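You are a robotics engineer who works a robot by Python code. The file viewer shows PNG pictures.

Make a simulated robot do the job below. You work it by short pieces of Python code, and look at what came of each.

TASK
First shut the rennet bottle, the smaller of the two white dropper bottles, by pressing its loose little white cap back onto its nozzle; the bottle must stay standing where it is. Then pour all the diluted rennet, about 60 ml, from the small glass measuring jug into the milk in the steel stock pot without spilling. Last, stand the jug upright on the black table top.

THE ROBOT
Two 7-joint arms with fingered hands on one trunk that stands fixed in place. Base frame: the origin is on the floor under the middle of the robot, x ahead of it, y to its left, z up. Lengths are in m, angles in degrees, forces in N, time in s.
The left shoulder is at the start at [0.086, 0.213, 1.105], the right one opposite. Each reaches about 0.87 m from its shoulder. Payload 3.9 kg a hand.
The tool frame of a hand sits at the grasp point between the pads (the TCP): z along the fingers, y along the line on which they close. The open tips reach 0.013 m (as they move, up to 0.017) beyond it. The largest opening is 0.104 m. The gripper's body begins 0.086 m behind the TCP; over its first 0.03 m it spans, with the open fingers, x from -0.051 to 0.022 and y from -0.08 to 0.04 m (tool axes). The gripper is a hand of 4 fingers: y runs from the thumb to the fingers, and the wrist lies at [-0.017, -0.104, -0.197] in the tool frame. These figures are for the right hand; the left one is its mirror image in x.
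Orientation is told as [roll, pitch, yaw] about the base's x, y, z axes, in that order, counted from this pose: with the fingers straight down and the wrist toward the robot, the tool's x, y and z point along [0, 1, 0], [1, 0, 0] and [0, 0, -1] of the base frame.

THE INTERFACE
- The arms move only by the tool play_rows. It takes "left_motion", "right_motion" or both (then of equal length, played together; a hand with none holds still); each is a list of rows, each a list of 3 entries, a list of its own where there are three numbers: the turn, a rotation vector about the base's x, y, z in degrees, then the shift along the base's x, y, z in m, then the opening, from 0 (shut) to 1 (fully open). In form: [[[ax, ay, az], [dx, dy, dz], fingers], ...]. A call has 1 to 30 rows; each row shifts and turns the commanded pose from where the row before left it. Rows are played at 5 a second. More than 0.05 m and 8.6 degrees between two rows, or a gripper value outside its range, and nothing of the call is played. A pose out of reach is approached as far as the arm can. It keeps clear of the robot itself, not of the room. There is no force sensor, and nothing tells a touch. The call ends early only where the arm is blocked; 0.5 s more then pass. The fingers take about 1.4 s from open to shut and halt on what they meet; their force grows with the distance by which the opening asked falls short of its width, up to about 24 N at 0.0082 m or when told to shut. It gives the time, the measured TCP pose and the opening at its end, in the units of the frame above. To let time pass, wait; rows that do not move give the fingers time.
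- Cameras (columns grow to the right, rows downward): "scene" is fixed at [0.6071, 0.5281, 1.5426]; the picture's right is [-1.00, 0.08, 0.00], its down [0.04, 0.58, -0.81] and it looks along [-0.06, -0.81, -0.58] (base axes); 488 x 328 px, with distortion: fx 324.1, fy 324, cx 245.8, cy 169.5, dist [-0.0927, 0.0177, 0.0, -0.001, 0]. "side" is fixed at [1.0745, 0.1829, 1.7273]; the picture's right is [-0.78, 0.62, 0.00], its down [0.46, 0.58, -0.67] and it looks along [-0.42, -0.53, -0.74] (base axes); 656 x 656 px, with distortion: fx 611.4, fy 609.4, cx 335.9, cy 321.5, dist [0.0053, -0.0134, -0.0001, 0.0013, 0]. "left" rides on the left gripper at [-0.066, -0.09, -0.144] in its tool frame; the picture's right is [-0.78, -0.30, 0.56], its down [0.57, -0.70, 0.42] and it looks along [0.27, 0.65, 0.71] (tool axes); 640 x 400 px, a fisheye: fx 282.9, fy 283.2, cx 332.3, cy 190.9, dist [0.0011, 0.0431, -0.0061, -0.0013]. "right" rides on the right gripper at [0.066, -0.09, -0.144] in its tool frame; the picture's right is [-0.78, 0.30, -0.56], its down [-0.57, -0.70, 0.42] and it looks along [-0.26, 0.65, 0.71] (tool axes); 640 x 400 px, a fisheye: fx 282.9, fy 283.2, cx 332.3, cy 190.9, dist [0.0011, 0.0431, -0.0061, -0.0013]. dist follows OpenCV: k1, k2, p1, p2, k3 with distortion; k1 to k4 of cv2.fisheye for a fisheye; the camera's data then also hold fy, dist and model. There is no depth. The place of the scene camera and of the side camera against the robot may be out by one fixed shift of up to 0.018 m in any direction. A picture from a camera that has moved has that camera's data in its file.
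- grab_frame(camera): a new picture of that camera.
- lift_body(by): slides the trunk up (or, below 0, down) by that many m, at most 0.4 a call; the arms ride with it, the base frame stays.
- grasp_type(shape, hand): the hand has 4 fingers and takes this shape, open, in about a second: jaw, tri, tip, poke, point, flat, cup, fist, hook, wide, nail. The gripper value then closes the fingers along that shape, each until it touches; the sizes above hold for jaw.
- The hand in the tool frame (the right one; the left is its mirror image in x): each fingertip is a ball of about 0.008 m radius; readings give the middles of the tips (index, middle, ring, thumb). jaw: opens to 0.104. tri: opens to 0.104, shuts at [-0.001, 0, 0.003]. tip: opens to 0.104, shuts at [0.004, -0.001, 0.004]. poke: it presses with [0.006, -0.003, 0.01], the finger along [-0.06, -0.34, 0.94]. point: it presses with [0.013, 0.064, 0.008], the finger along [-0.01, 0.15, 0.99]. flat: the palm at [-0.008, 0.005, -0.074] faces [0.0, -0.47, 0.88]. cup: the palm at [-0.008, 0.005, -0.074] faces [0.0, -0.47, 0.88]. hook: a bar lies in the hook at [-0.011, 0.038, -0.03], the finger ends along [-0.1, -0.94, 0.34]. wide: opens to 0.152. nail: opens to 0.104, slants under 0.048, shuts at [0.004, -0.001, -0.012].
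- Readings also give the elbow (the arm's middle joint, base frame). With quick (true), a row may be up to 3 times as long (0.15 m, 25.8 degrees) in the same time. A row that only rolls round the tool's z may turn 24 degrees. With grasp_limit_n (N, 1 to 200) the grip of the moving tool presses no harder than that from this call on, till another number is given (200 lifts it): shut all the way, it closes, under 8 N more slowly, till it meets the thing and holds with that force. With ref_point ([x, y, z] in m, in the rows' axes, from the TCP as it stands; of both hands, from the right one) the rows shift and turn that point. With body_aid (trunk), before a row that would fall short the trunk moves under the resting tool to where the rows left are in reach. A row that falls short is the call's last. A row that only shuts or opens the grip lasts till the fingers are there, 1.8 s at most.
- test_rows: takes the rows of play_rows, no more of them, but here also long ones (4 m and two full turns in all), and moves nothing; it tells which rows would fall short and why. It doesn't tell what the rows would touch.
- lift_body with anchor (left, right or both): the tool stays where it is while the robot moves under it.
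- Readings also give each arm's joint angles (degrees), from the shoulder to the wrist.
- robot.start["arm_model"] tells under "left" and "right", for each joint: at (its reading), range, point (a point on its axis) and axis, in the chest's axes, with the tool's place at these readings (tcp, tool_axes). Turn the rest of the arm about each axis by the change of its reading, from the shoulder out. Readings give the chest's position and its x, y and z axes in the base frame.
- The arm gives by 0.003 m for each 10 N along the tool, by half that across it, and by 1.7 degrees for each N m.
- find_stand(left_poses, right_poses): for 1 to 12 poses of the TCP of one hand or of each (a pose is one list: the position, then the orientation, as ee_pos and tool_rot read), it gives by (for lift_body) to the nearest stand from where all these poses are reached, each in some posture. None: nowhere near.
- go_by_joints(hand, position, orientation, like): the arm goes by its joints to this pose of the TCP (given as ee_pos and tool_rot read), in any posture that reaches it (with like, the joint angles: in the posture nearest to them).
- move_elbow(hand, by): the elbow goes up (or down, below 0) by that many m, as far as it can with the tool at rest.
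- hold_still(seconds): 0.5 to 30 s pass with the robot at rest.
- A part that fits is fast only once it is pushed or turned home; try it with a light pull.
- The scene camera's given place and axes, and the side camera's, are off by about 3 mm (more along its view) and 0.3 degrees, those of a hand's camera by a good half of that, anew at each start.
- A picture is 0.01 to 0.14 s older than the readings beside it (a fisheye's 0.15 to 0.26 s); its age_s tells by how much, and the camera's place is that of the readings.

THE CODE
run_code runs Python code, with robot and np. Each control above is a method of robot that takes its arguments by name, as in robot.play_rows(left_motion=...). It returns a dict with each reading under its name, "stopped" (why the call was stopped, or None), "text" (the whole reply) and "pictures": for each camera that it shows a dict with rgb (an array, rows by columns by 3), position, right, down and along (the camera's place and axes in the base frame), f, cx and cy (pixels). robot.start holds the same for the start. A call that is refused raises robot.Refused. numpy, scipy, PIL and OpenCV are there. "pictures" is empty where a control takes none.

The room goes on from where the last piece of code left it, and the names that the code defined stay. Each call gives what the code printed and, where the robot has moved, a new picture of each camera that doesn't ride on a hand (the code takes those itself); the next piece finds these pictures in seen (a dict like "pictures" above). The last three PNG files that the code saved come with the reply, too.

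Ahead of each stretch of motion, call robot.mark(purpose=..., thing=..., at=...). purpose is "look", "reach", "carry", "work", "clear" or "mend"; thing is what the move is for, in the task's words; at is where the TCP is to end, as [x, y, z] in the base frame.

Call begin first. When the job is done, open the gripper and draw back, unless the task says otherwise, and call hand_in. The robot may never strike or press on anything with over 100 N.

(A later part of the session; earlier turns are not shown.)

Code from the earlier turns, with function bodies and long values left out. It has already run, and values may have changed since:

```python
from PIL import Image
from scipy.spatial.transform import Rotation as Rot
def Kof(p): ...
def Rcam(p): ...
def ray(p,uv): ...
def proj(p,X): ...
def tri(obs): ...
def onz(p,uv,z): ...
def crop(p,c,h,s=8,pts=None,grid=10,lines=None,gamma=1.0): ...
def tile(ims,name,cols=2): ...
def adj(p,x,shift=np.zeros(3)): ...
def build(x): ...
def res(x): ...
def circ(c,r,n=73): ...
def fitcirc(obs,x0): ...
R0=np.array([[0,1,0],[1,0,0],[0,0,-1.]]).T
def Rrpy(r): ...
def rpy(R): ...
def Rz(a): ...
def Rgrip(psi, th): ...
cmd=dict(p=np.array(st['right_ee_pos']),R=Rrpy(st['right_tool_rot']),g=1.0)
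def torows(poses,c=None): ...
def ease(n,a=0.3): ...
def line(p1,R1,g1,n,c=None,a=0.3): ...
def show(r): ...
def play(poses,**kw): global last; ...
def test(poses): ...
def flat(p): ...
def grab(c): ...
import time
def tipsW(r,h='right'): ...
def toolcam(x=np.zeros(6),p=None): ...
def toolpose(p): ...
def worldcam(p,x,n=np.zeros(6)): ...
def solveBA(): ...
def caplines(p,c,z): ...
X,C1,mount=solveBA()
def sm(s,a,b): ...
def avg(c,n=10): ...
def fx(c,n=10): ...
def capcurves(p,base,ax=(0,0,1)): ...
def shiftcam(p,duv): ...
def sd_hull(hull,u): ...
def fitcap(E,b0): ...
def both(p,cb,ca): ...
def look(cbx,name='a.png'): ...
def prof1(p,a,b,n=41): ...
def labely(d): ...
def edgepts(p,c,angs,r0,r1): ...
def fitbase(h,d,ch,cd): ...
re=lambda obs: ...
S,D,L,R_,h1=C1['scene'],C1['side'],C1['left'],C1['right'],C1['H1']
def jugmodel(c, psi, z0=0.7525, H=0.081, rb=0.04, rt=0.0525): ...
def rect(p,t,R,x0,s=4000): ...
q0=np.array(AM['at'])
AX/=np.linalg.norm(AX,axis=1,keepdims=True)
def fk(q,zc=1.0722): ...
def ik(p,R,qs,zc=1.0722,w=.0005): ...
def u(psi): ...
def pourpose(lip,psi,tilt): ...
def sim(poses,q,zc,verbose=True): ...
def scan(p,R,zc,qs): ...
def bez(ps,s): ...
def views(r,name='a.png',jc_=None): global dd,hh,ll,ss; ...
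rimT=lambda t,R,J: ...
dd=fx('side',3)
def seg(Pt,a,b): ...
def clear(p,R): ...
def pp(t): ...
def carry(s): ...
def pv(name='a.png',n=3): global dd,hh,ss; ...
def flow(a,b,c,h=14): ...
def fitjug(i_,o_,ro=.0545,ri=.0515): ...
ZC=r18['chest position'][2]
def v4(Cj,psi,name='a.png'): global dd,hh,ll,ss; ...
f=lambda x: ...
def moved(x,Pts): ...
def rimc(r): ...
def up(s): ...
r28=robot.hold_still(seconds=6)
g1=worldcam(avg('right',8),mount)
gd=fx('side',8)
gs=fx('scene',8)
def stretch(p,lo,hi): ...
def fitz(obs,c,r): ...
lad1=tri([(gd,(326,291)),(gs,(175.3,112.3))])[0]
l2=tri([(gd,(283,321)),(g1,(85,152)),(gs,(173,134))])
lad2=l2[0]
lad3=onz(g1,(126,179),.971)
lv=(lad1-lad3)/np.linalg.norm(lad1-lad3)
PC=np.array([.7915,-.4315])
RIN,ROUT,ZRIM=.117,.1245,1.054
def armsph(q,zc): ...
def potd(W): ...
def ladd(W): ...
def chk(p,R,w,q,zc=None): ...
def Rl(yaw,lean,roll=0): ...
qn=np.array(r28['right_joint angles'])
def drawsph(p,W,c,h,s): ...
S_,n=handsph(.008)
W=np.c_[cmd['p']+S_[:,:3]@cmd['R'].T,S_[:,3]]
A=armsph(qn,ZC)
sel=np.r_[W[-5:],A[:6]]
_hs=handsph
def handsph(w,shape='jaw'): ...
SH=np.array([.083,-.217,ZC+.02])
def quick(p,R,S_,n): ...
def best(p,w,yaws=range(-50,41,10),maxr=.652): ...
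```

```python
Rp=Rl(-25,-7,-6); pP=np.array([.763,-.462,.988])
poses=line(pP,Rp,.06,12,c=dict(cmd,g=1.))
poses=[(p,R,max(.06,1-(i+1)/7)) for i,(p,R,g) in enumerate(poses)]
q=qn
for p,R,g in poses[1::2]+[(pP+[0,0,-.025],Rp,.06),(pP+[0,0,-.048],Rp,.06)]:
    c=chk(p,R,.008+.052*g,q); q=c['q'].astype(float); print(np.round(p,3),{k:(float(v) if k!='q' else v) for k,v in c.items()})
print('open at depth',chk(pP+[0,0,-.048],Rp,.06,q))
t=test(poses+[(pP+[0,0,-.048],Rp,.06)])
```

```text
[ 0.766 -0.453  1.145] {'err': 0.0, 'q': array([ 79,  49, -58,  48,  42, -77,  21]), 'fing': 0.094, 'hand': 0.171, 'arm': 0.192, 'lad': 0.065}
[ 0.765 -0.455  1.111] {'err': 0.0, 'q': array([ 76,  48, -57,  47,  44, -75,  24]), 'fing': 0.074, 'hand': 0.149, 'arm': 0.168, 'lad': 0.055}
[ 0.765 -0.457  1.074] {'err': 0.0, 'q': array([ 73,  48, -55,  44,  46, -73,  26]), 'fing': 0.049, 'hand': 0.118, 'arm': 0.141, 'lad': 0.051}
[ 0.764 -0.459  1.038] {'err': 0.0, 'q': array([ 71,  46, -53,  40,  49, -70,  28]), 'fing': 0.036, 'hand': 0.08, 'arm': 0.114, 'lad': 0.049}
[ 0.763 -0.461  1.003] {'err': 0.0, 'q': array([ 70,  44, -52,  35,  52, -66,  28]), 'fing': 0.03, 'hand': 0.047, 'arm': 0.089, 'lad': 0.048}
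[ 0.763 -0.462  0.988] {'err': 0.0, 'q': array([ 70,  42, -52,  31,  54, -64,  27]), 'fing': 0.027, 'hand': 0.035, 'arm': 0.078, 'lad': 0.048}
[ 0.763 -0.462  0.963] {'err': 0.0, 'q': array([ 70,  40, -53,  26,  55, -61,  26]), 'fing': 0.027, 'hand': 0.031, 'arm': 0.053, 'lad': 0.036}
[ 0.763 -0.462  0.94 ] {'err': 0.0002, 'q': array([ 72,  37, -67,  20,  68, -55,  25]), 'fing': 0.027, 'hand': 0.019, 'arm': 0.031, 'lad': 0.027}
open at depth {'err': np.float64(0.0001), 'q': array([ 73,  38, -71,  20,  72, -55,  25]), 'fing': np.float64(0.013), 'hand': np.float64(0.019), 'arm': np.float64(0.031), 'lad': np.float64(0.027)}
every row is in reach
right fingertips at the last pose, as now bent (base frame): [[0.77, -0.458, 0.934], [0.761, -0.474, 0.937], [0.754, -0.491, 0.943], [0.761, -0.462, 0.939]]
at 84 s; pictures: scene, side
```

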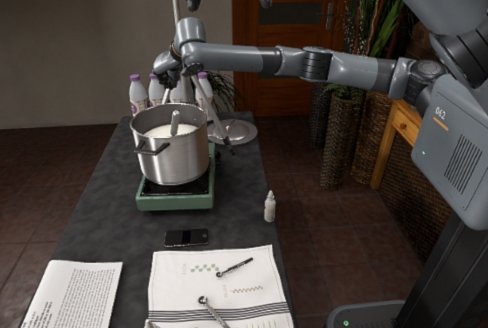

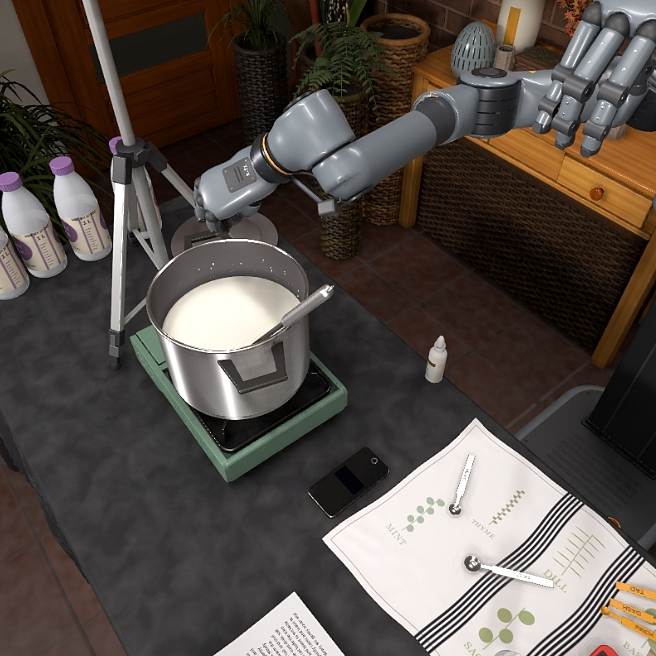

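```python
Rp=Rl(-25,-5,-6)
robot.mark(purpose='mend',thing='small glass measuring jug, fallen into the pot',at=pP.tolist())
r=robot.grasp_type(shape='tri',hand='right'); cmd['g']=1.
poses=[(p,R,max(.06,1-(i+1)/7)) for i,(p,R,g) in enumerate(line(pP,Rp,.06,11))]
r29=play(poses); time.sleep(.5)
def potview(name='a.png',n=3,lo=120):
    global hh,dd,ll,ss
    hh=worldcam(avg('right',n),mount); dd=fx('side',n); ll=avg('left',1)
    Image.fromarray(hh['rgb']).resize((1440,900),Image.LANCZOS).save(name)
    tile([crop(dd,(240,290),(100,80),4,grid=20),crop(ll,proj(ll,[.79,-.43,1.0]),(80,64),5,grid=20)],'b.png',2)
potview()
```

```text
t 87.7 stopped None pos [0.7616, -0.4616, 0.9879] rot [-6.0, 5.0, -25.2] w 0.0068 cmd [ 0.763 -0.462  0.988] [ -6.   5. -25.]
 tips [[0.0077, 0.0113, 0.0039], [-0.0111, 0.0103, 0.0047], [-0.03, -0.0073, -0.0536], [-0.0001, -0.0119, 0.0032]] 
 q [65.8, 45.2, -48.2, 39.8, 49.8, -65.0, 31.3] elbow [0.3389, -0.3593, 1.1806] chest [-0.0001, -0.0005, 1.2225]
at 88 s; pictures: scene, side, a.png, b.png
```

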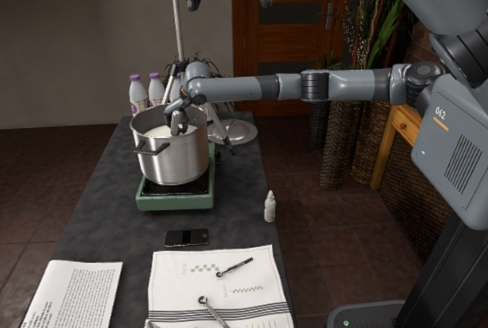

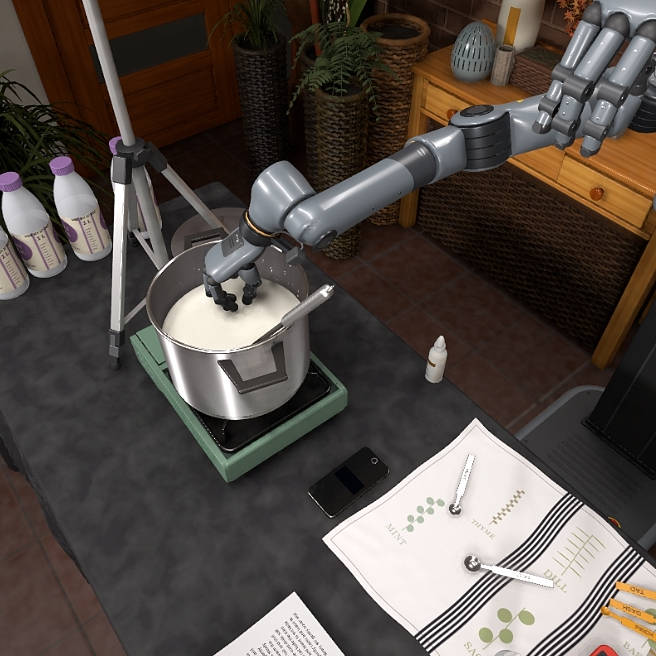

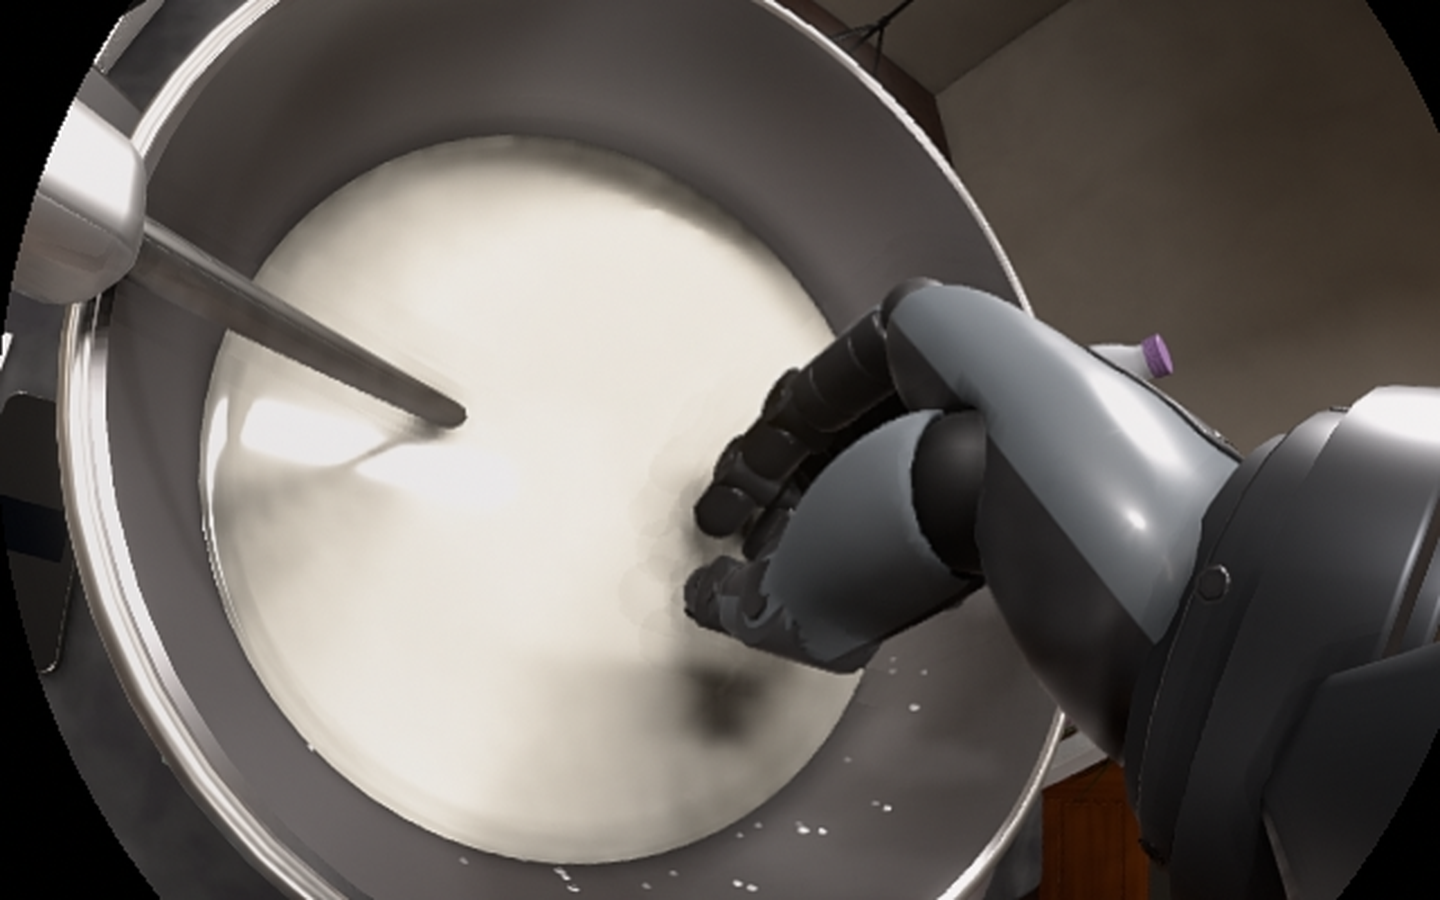

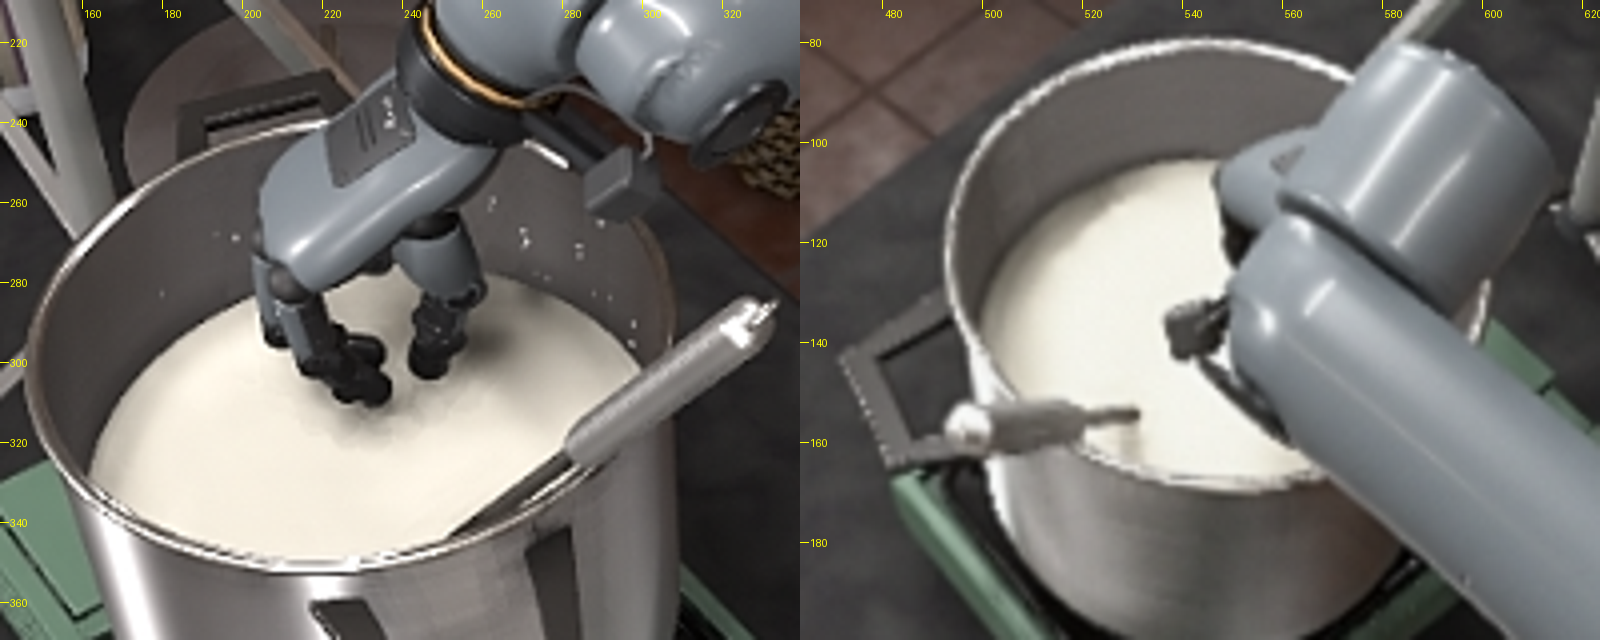

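```python
def probe(zs,thr=.0028):
    out=[]
    for z in zs:
        p=np.array([*cmd['p'][:2],z]); ps=line(p,cmd['R'],cmd['g'],2,a=.01)
        r=robot.play_rows(right_motion=torows(ps)); cmd['p']=p
        dv=np.array(r['right_ee_pos'])-p; out.append(grab('right'))
        print(z,dv.round(4),r['right_tool_rot'],np.array(r['right_fingertips'])[[0,1,3]].tolist(),r['stopped'])
        if dv[2]>thr or r['stopped']: break
    return out,r
robot.mark(purpose='mend',thing='small glass measuring jug, fallen into the pot',at=[*pP[:2],.938])
pics,r30=probe([.974,.965,.956,.947,.938])
tile([crop(p,(270,225),(200,170),1,grid=0).resize((600,510)) for p in pics],'c.png',3)
potview()
```

```text
0.974 [0.0002 0.0005 0.0007] [-6.1, 5.0, -25.1] [[0.0077, 0.0113, 0.0039], [-0.0111, 0.0103, 0.0047], [-0.0001, -0.0119, 0.0032]] None
0.965 [-0.0004  0.0002  0.001 ] [-6.1, 5.0, -25.1] [[0.0077, 0.0113, 0.0039], [-0.0111, 0.0103, 0.0047], [-0.0001, -0.0119, 0.0032]] None
0.956 [ 0.      0.     -0.0003] [-6.1, 5.0, -25.1] [[0.0077, 0.0113, 0.0039], [-0.0111, 0.0103, 0.0047], [-0.0001, -0.0119, 0.0032]] None
0.947 [-0.0008 -0.0007  0.0011] [-6.1, 4.9, -25.2] [[0.0077, 0.0113, 0.0039], [-0.0111, 0.0103, 0.0047], [-0.0001, -0.0119, 0.0032]] None
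0.938 [-0.0004  0.001   0.0008] [-6.1, 4.9, -25.1] [[0.0077, 0.0113, 0.0039], [-0.0115, 0.0113, 0.0049], [-0.0001, -0.0119, 0.0032]] None
at 92 s; pictures: scene, side, c.png, a.png, b.png
```

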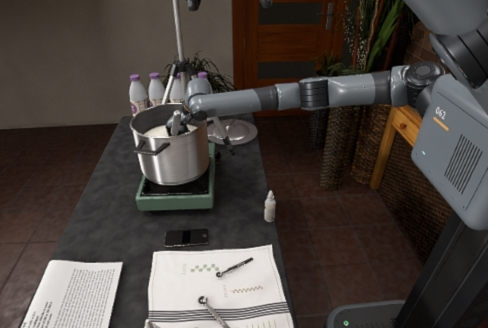

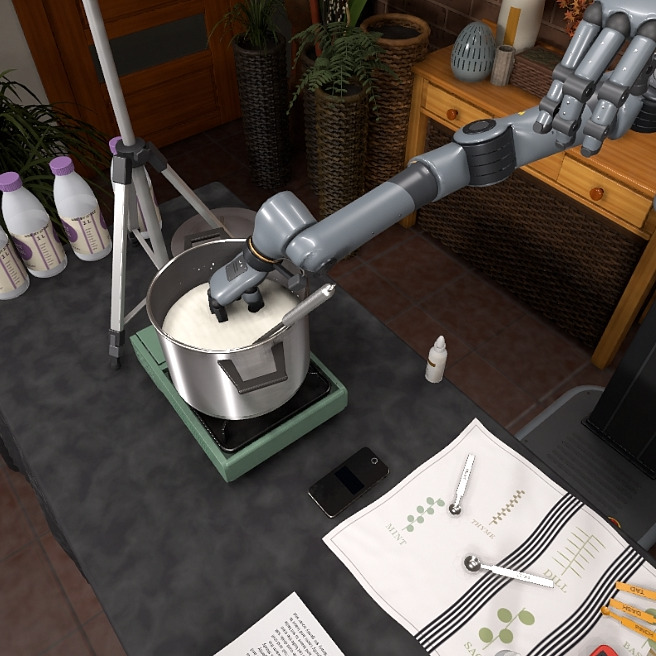

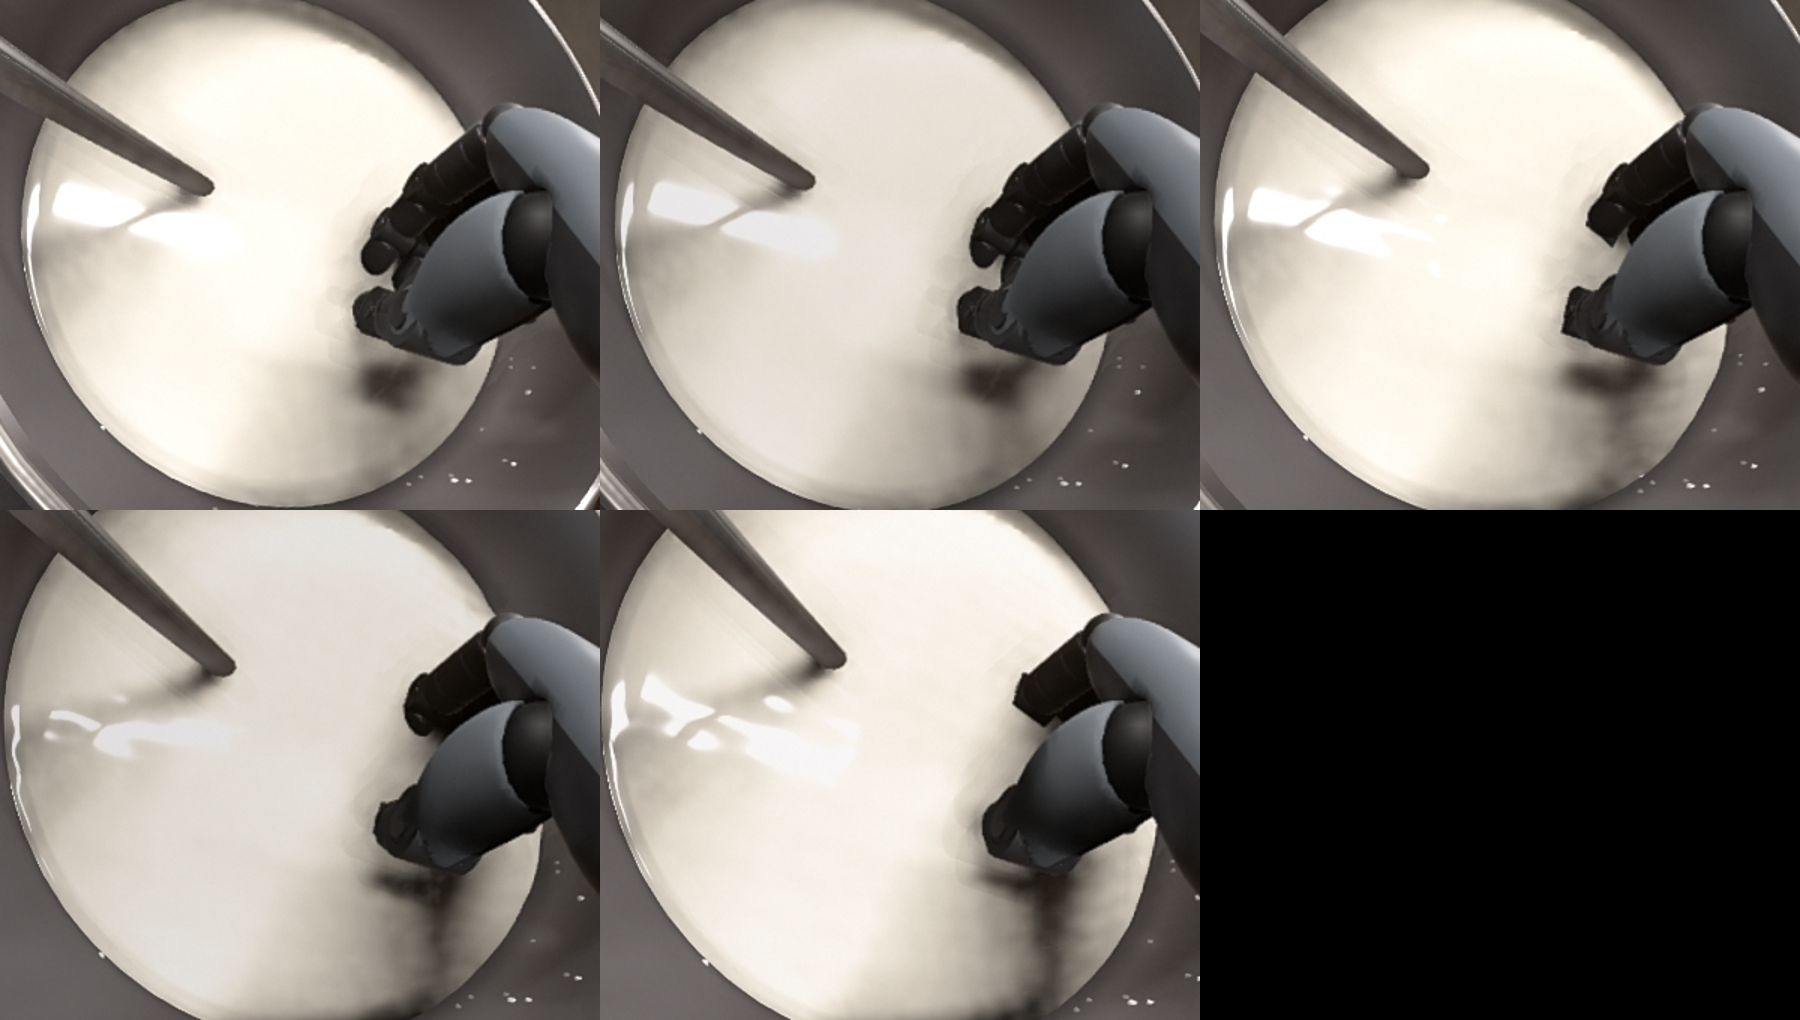

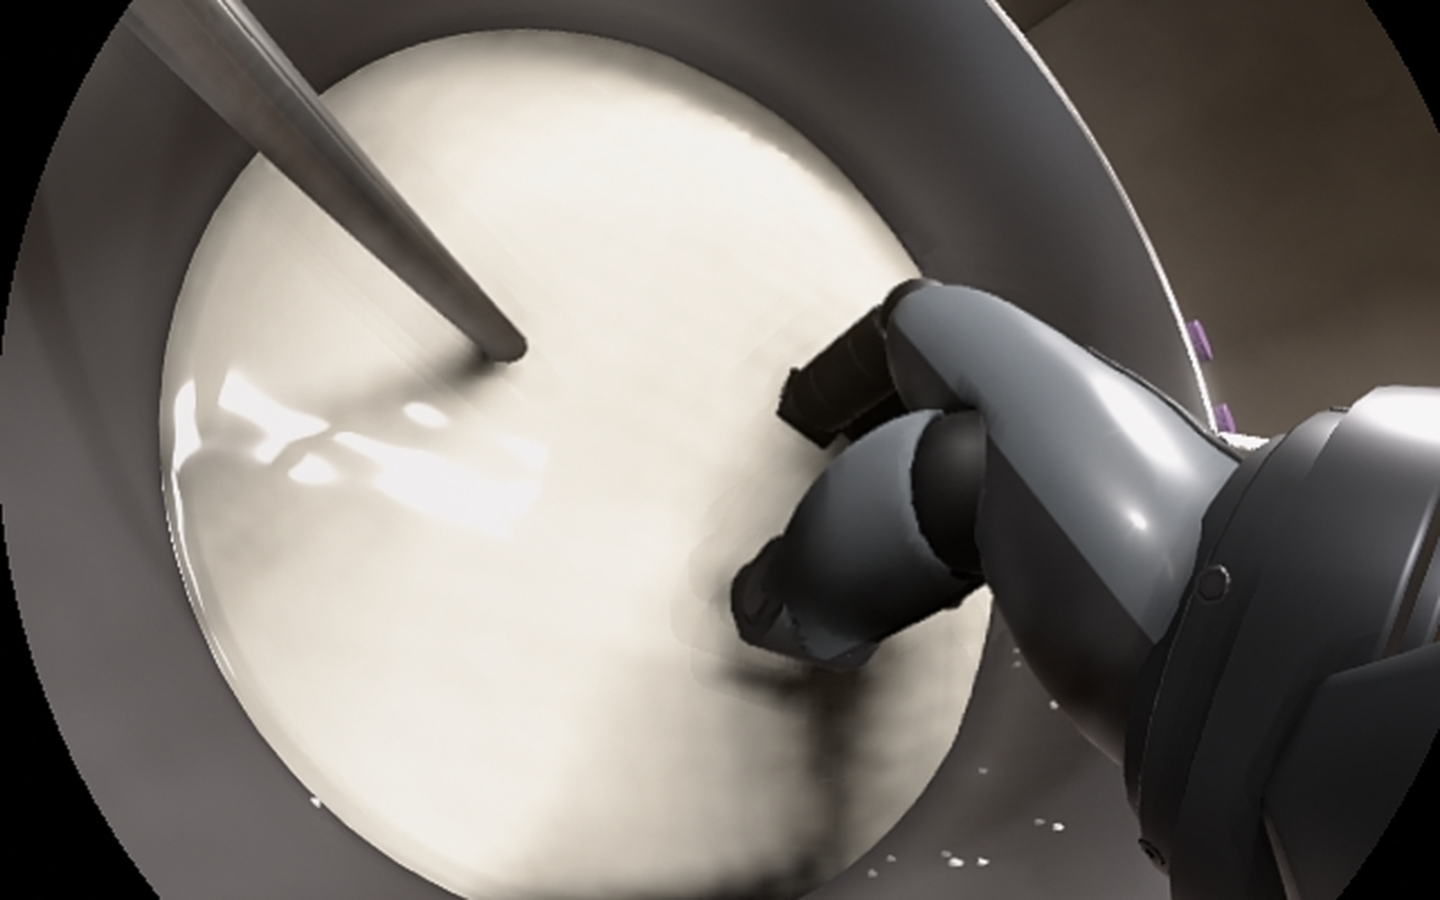

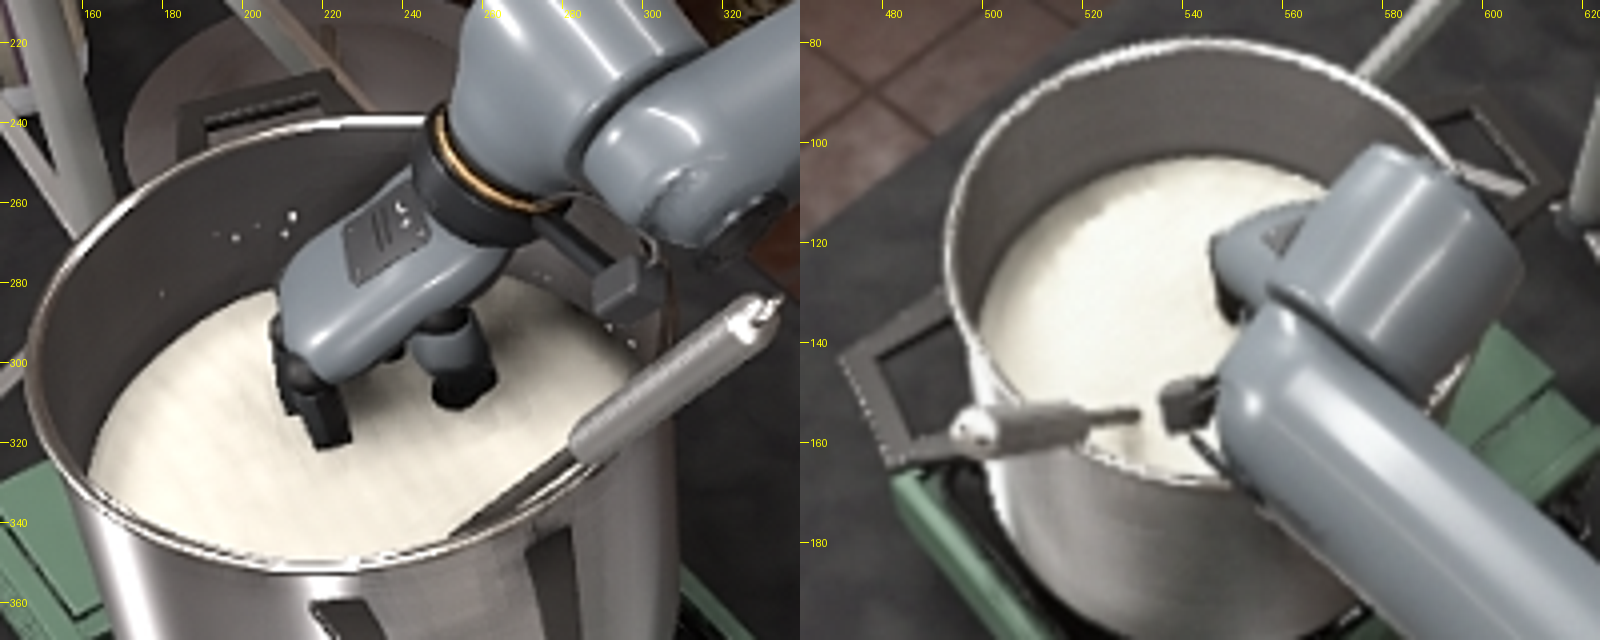

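```python
pics=[]
for g in(.4,.6,.8,1.0):
    r=robot.play_rows(right_motion=torows([(cmd['p'],cmd['R'],g)])); cmd['g']=g
    tp=np.array(r['right_fingertips'])[[0,1,3]]
    print(g,'free',round(.008+.052*g,4),'w',r['right_width'],tp.tolist(),(np.array(r['right_ee_pos'])-cmd['p']).round(4),r['right_tool_rot'],r['clock'])
    pics.append(grab('right'))
    if min(abs(tp[:,1]))<.008+.052*g-.006: break
r31=r
tile([crop(p,(270,225),(200,170),1,grid=0).resize((600,510)) for p in pics],'c.png',2)
potview()
```

```text
0.4 free 0.0288 w 0.0384 [[0.0096, 0.0281, 0.004], [-0.0105, 0.0273, 0.0045], [-0.0008, -0.0265, 0.0032]] [0.0004 0.0005 0.0032] [-6.1, 4.6, -25.1] 93.3
0.6 free 0.0392 w 0.0525 [[0.0105, 0.033, 0.0045], [-0.0113, 0.0312, 0.0025], [0.0018, -0.0247, 0.0045]] [-0.0003  0.0001  0.0072] [-6.3, 4.3, -25.2] 94.6
at 95 s; pictures: scene, side, c.png, a.png, b.png
```

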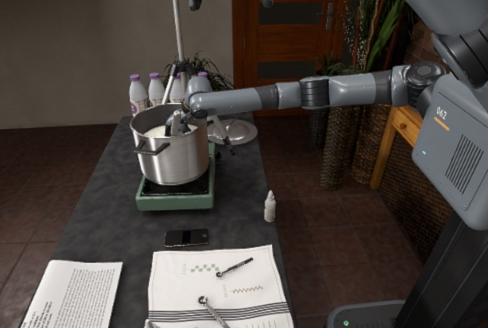

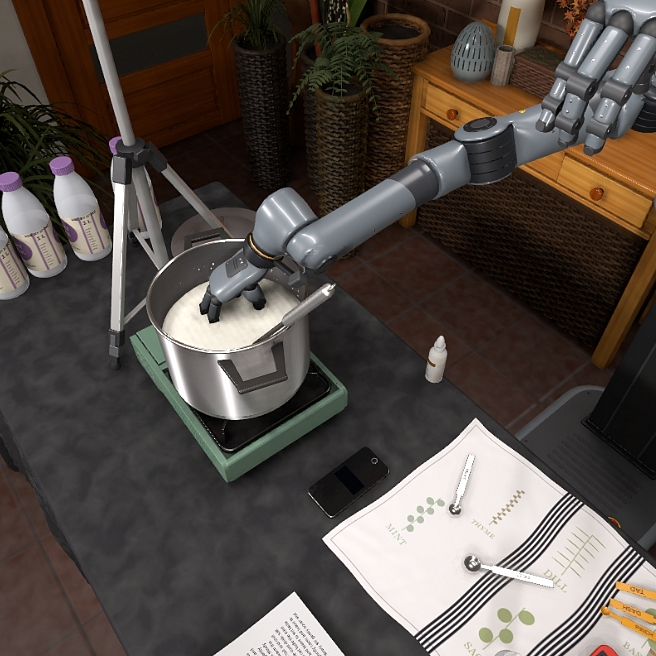

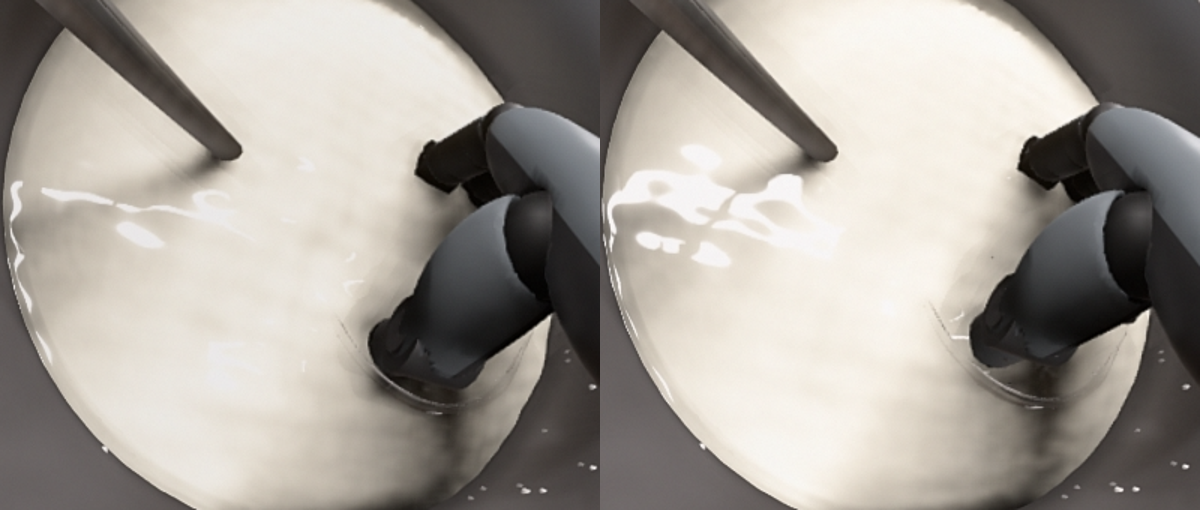

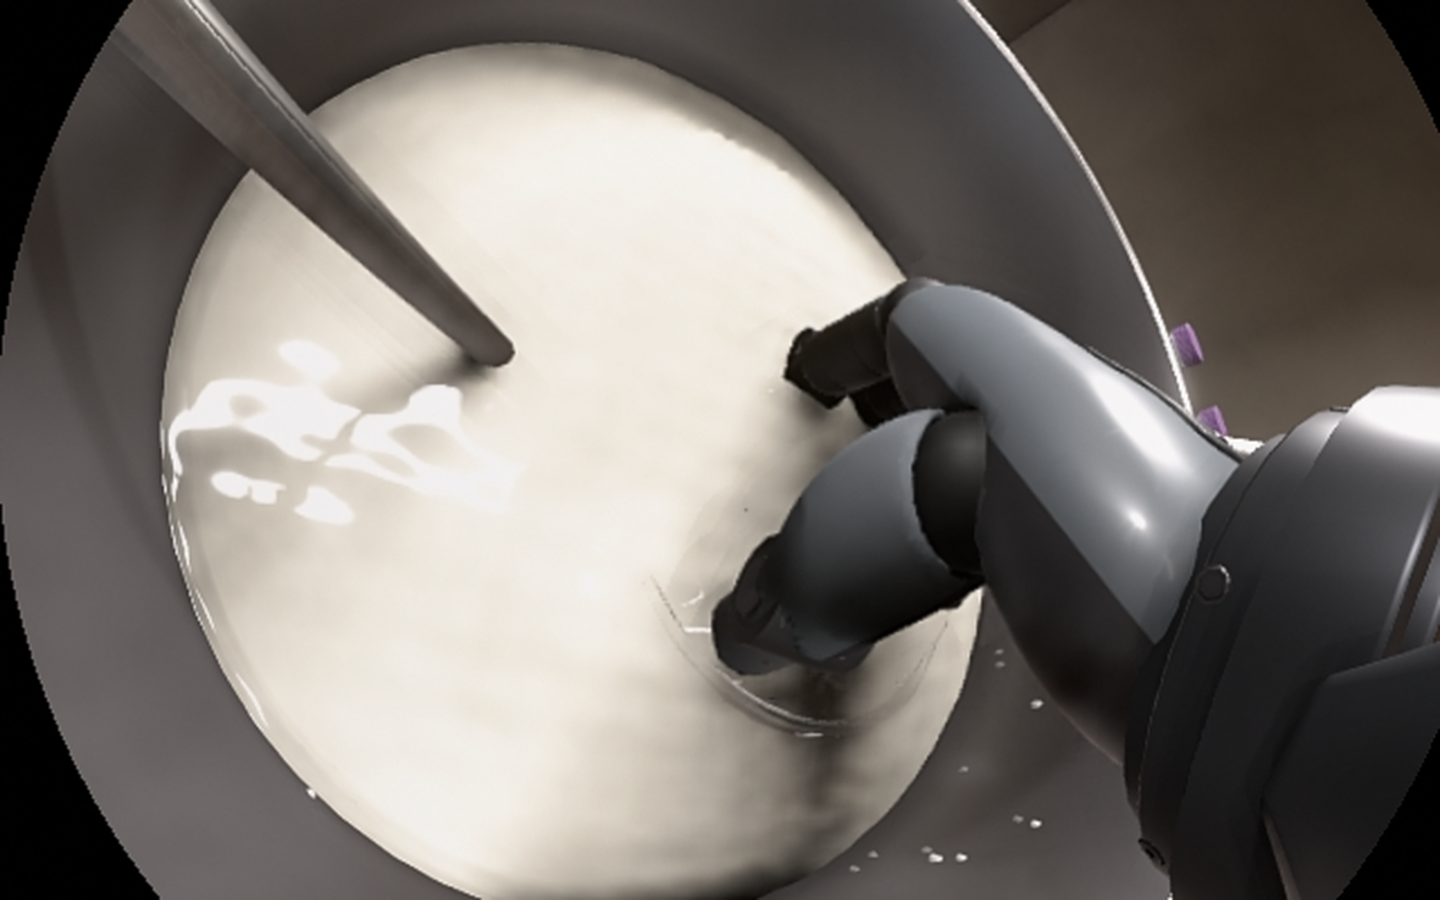

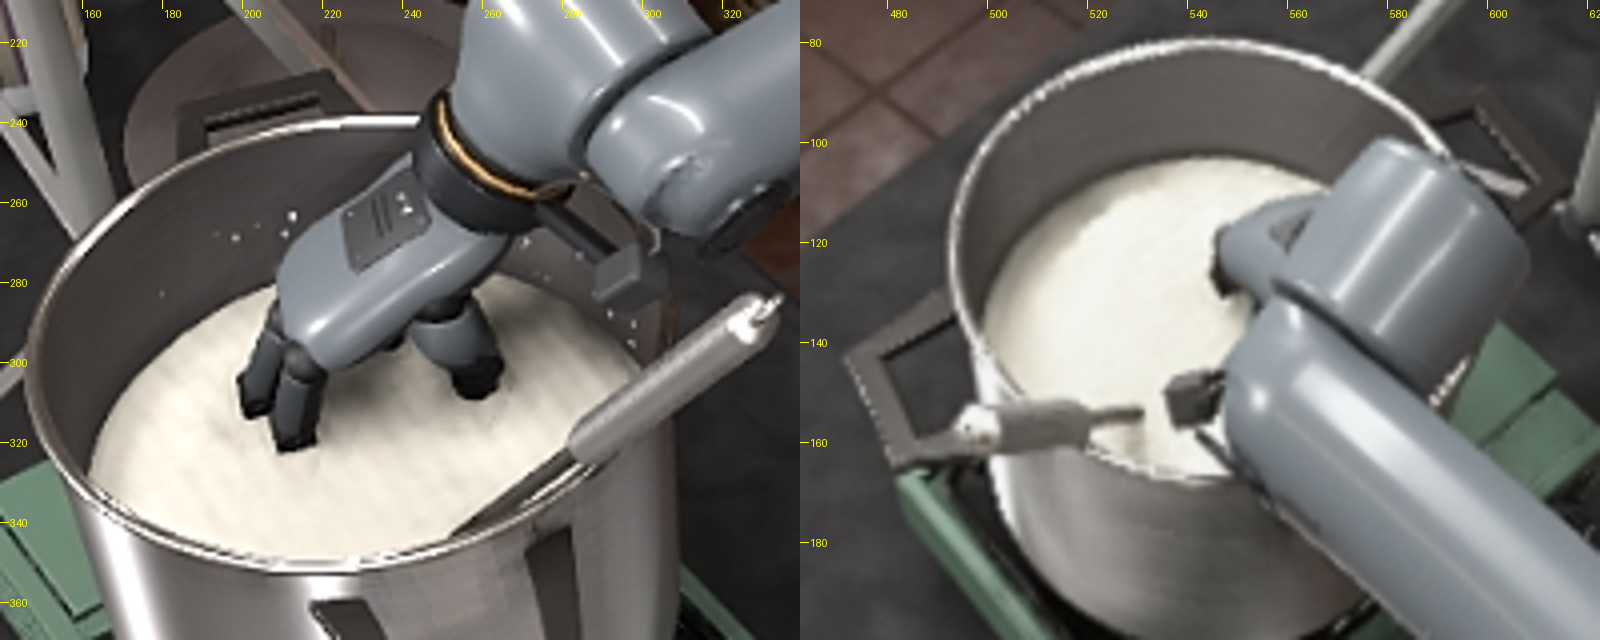

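```python
import inspect
potview()
print(cmd)
```

```text
{'p': array([ 0.763, -0.462,  0.938]), 'R': array([[ 0.412 ,  0.9029, -0.1227],
       [ 0.9052, -0.421 , -0.0581],
       [-0.1041, -0.0872, -0.9907]]), 'g': 0.6}
at 95 s; pictures: a.png, b.png
```

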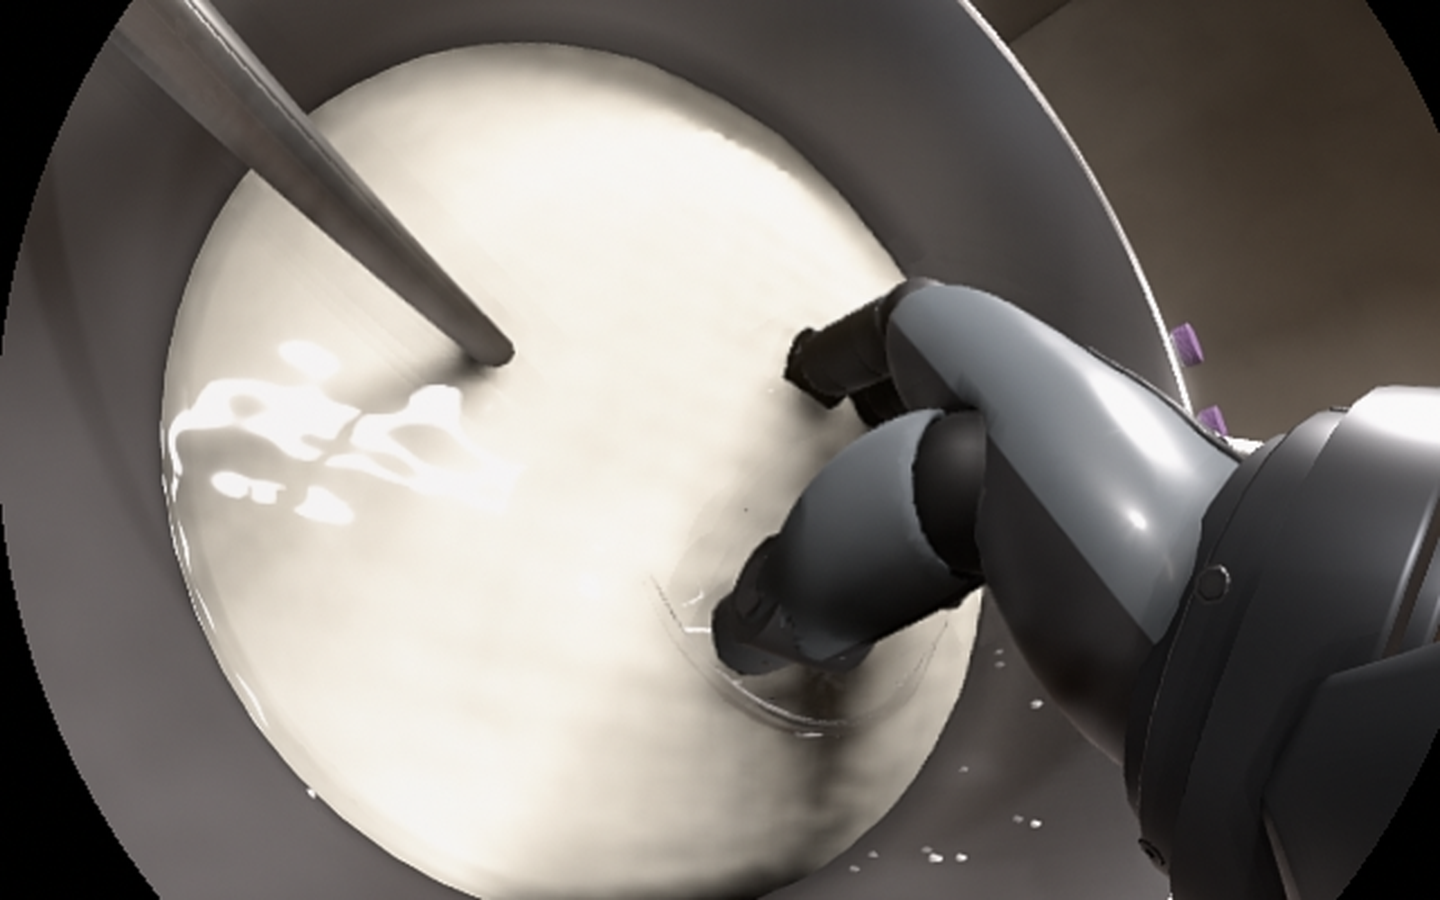

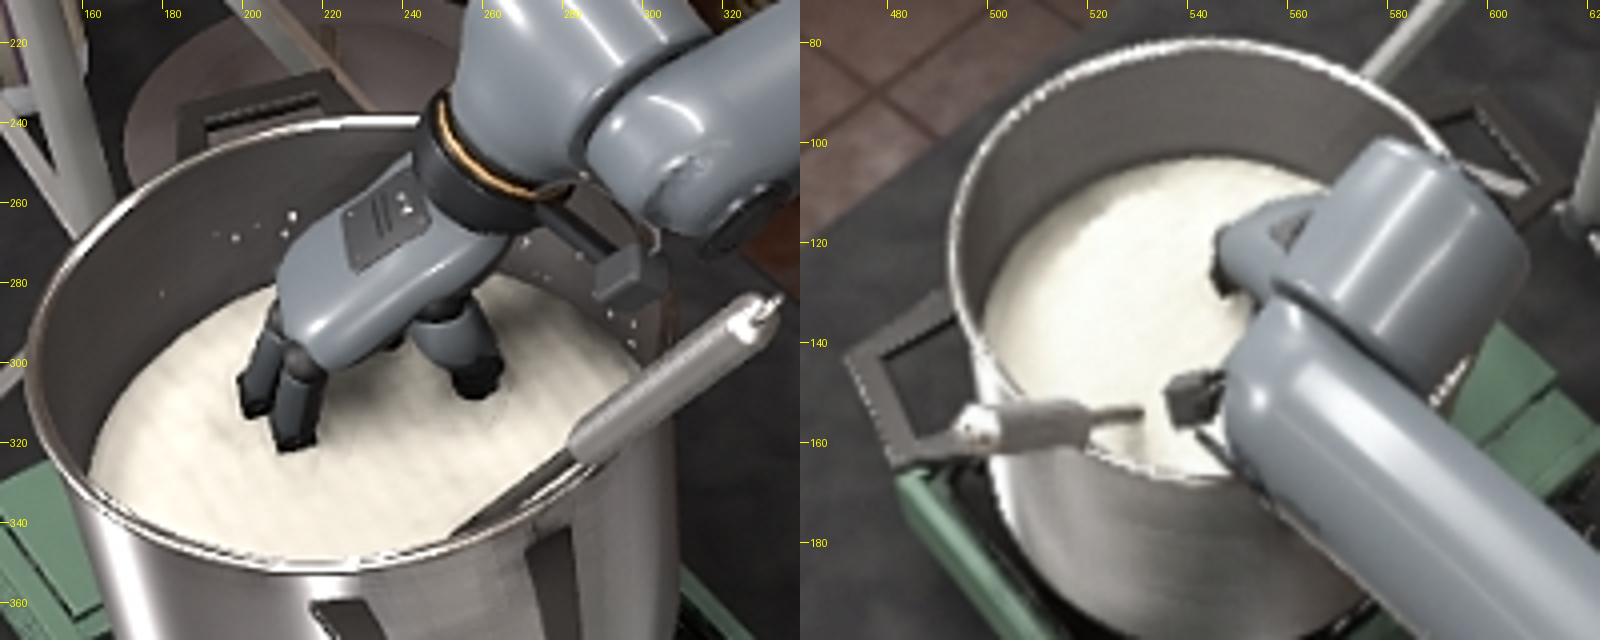

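```python
hh=worldcam(avg('right',12),mount); dd=fx('side',12)
def stretch(p,lo,hi):
    q=dict(p); q['rgb']=np.clip((p['rgb'].astype(float)-lo)/(hi-lo)*255,0,255).astype(np.uint8); return q
crop(stretch(hh,60,255),(355,265),(90,75),10,grid=10).save('a.png')
crop(stretch(dd,100,255),(240,305),(60,40),14,grid=10).save('b.png')
for uv in [(290,257),(304,280),(325,305),(355,322),(385,320),(405,303),(420,276)]:
    print(uv, onz(hh,uv,0.972).round(4), onz(hh,uv,0.977).round(4))
print(last['text'])
```

```text
(290, 257) [ 0.7459 -0.4193  0.972 ] [ 0.7449 -0.4164  0.977 ]
(304, 280) [ 0.7356 -0.4275  0.972 ] [ 0.7351 -0.4243  0.977 ]
(325, 305) [ 0.7237 -0.4403  0.972 ] [ 0.7237 -0.4366  0.977 ]
(355, 322) [ 0.7143 -0.4605  0.972 ] [ 0.7147 -0.4559  0.977 ]
(385, 320) [ 0.7142 -0.4848  0.972 ] [ 0.7145 -0.4792  0.977 ]
(405, 303) [ 0.724  -0.5047  0.972 ] [ 0.724  -0.4982  0.977 ]
(420, 276) [ 0.7426 -0.5235  0.972 ] [ 0.7418 -0.5162  0.977 ]
clock: 87.7
left_ee_pos: [0.5933, -0.0517, 1.4531]
left_tool_rot: [-0.1, 0.0, 0.0]
left_width: 0.1036
left_shape: jaw
left_fingertips: [[-0.0126, 0.0595, 0.0025], [0.0108, 0.0601, 0.0044], [0.0354, 0.0603, -0.0003], [0.0006, -0.0601, 0.0019]]
left_joint angles: [130.1, 24.5, -63.2, 27.1, -100.5, 99.2, -149.4]
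left_elbow: [0.3005, 0.1662, 1.4464]
right_ee_pos: [0.7616, -0.4616, 0.9879]
right_tool_rot: [-6.0, 5.0, -25.2]
right_width: 0.0068
right_shape: tri
right_fingertips: [[0.0077, 0.0113, 0.0039], [-0.0111, 0.0103, 0.0047], [-0.03, -0.0073, -0.0536], [-0.0001, -0.0119, 0.0032]]
right_joint angles: [65.8, 45.2, -48.2, 39.8, 49.8, -65.0, 31.3]
right_elbow: [0.3389, -0.3593, 1.1806]
right joints allow a turn about the tool's z of: [20.0, -20.0]
trunk travel left (down, up): [-0.675, 0.265]
chest position: [-0.0001, -0.0005, 1.2225]
chest axes: [[1.0, 0.0, -0.0002], [0.0, 1.0, 0.0002], [0.0002, -0.0002, 1.0]]
at 95 s; pictures: a.png, b.png
```

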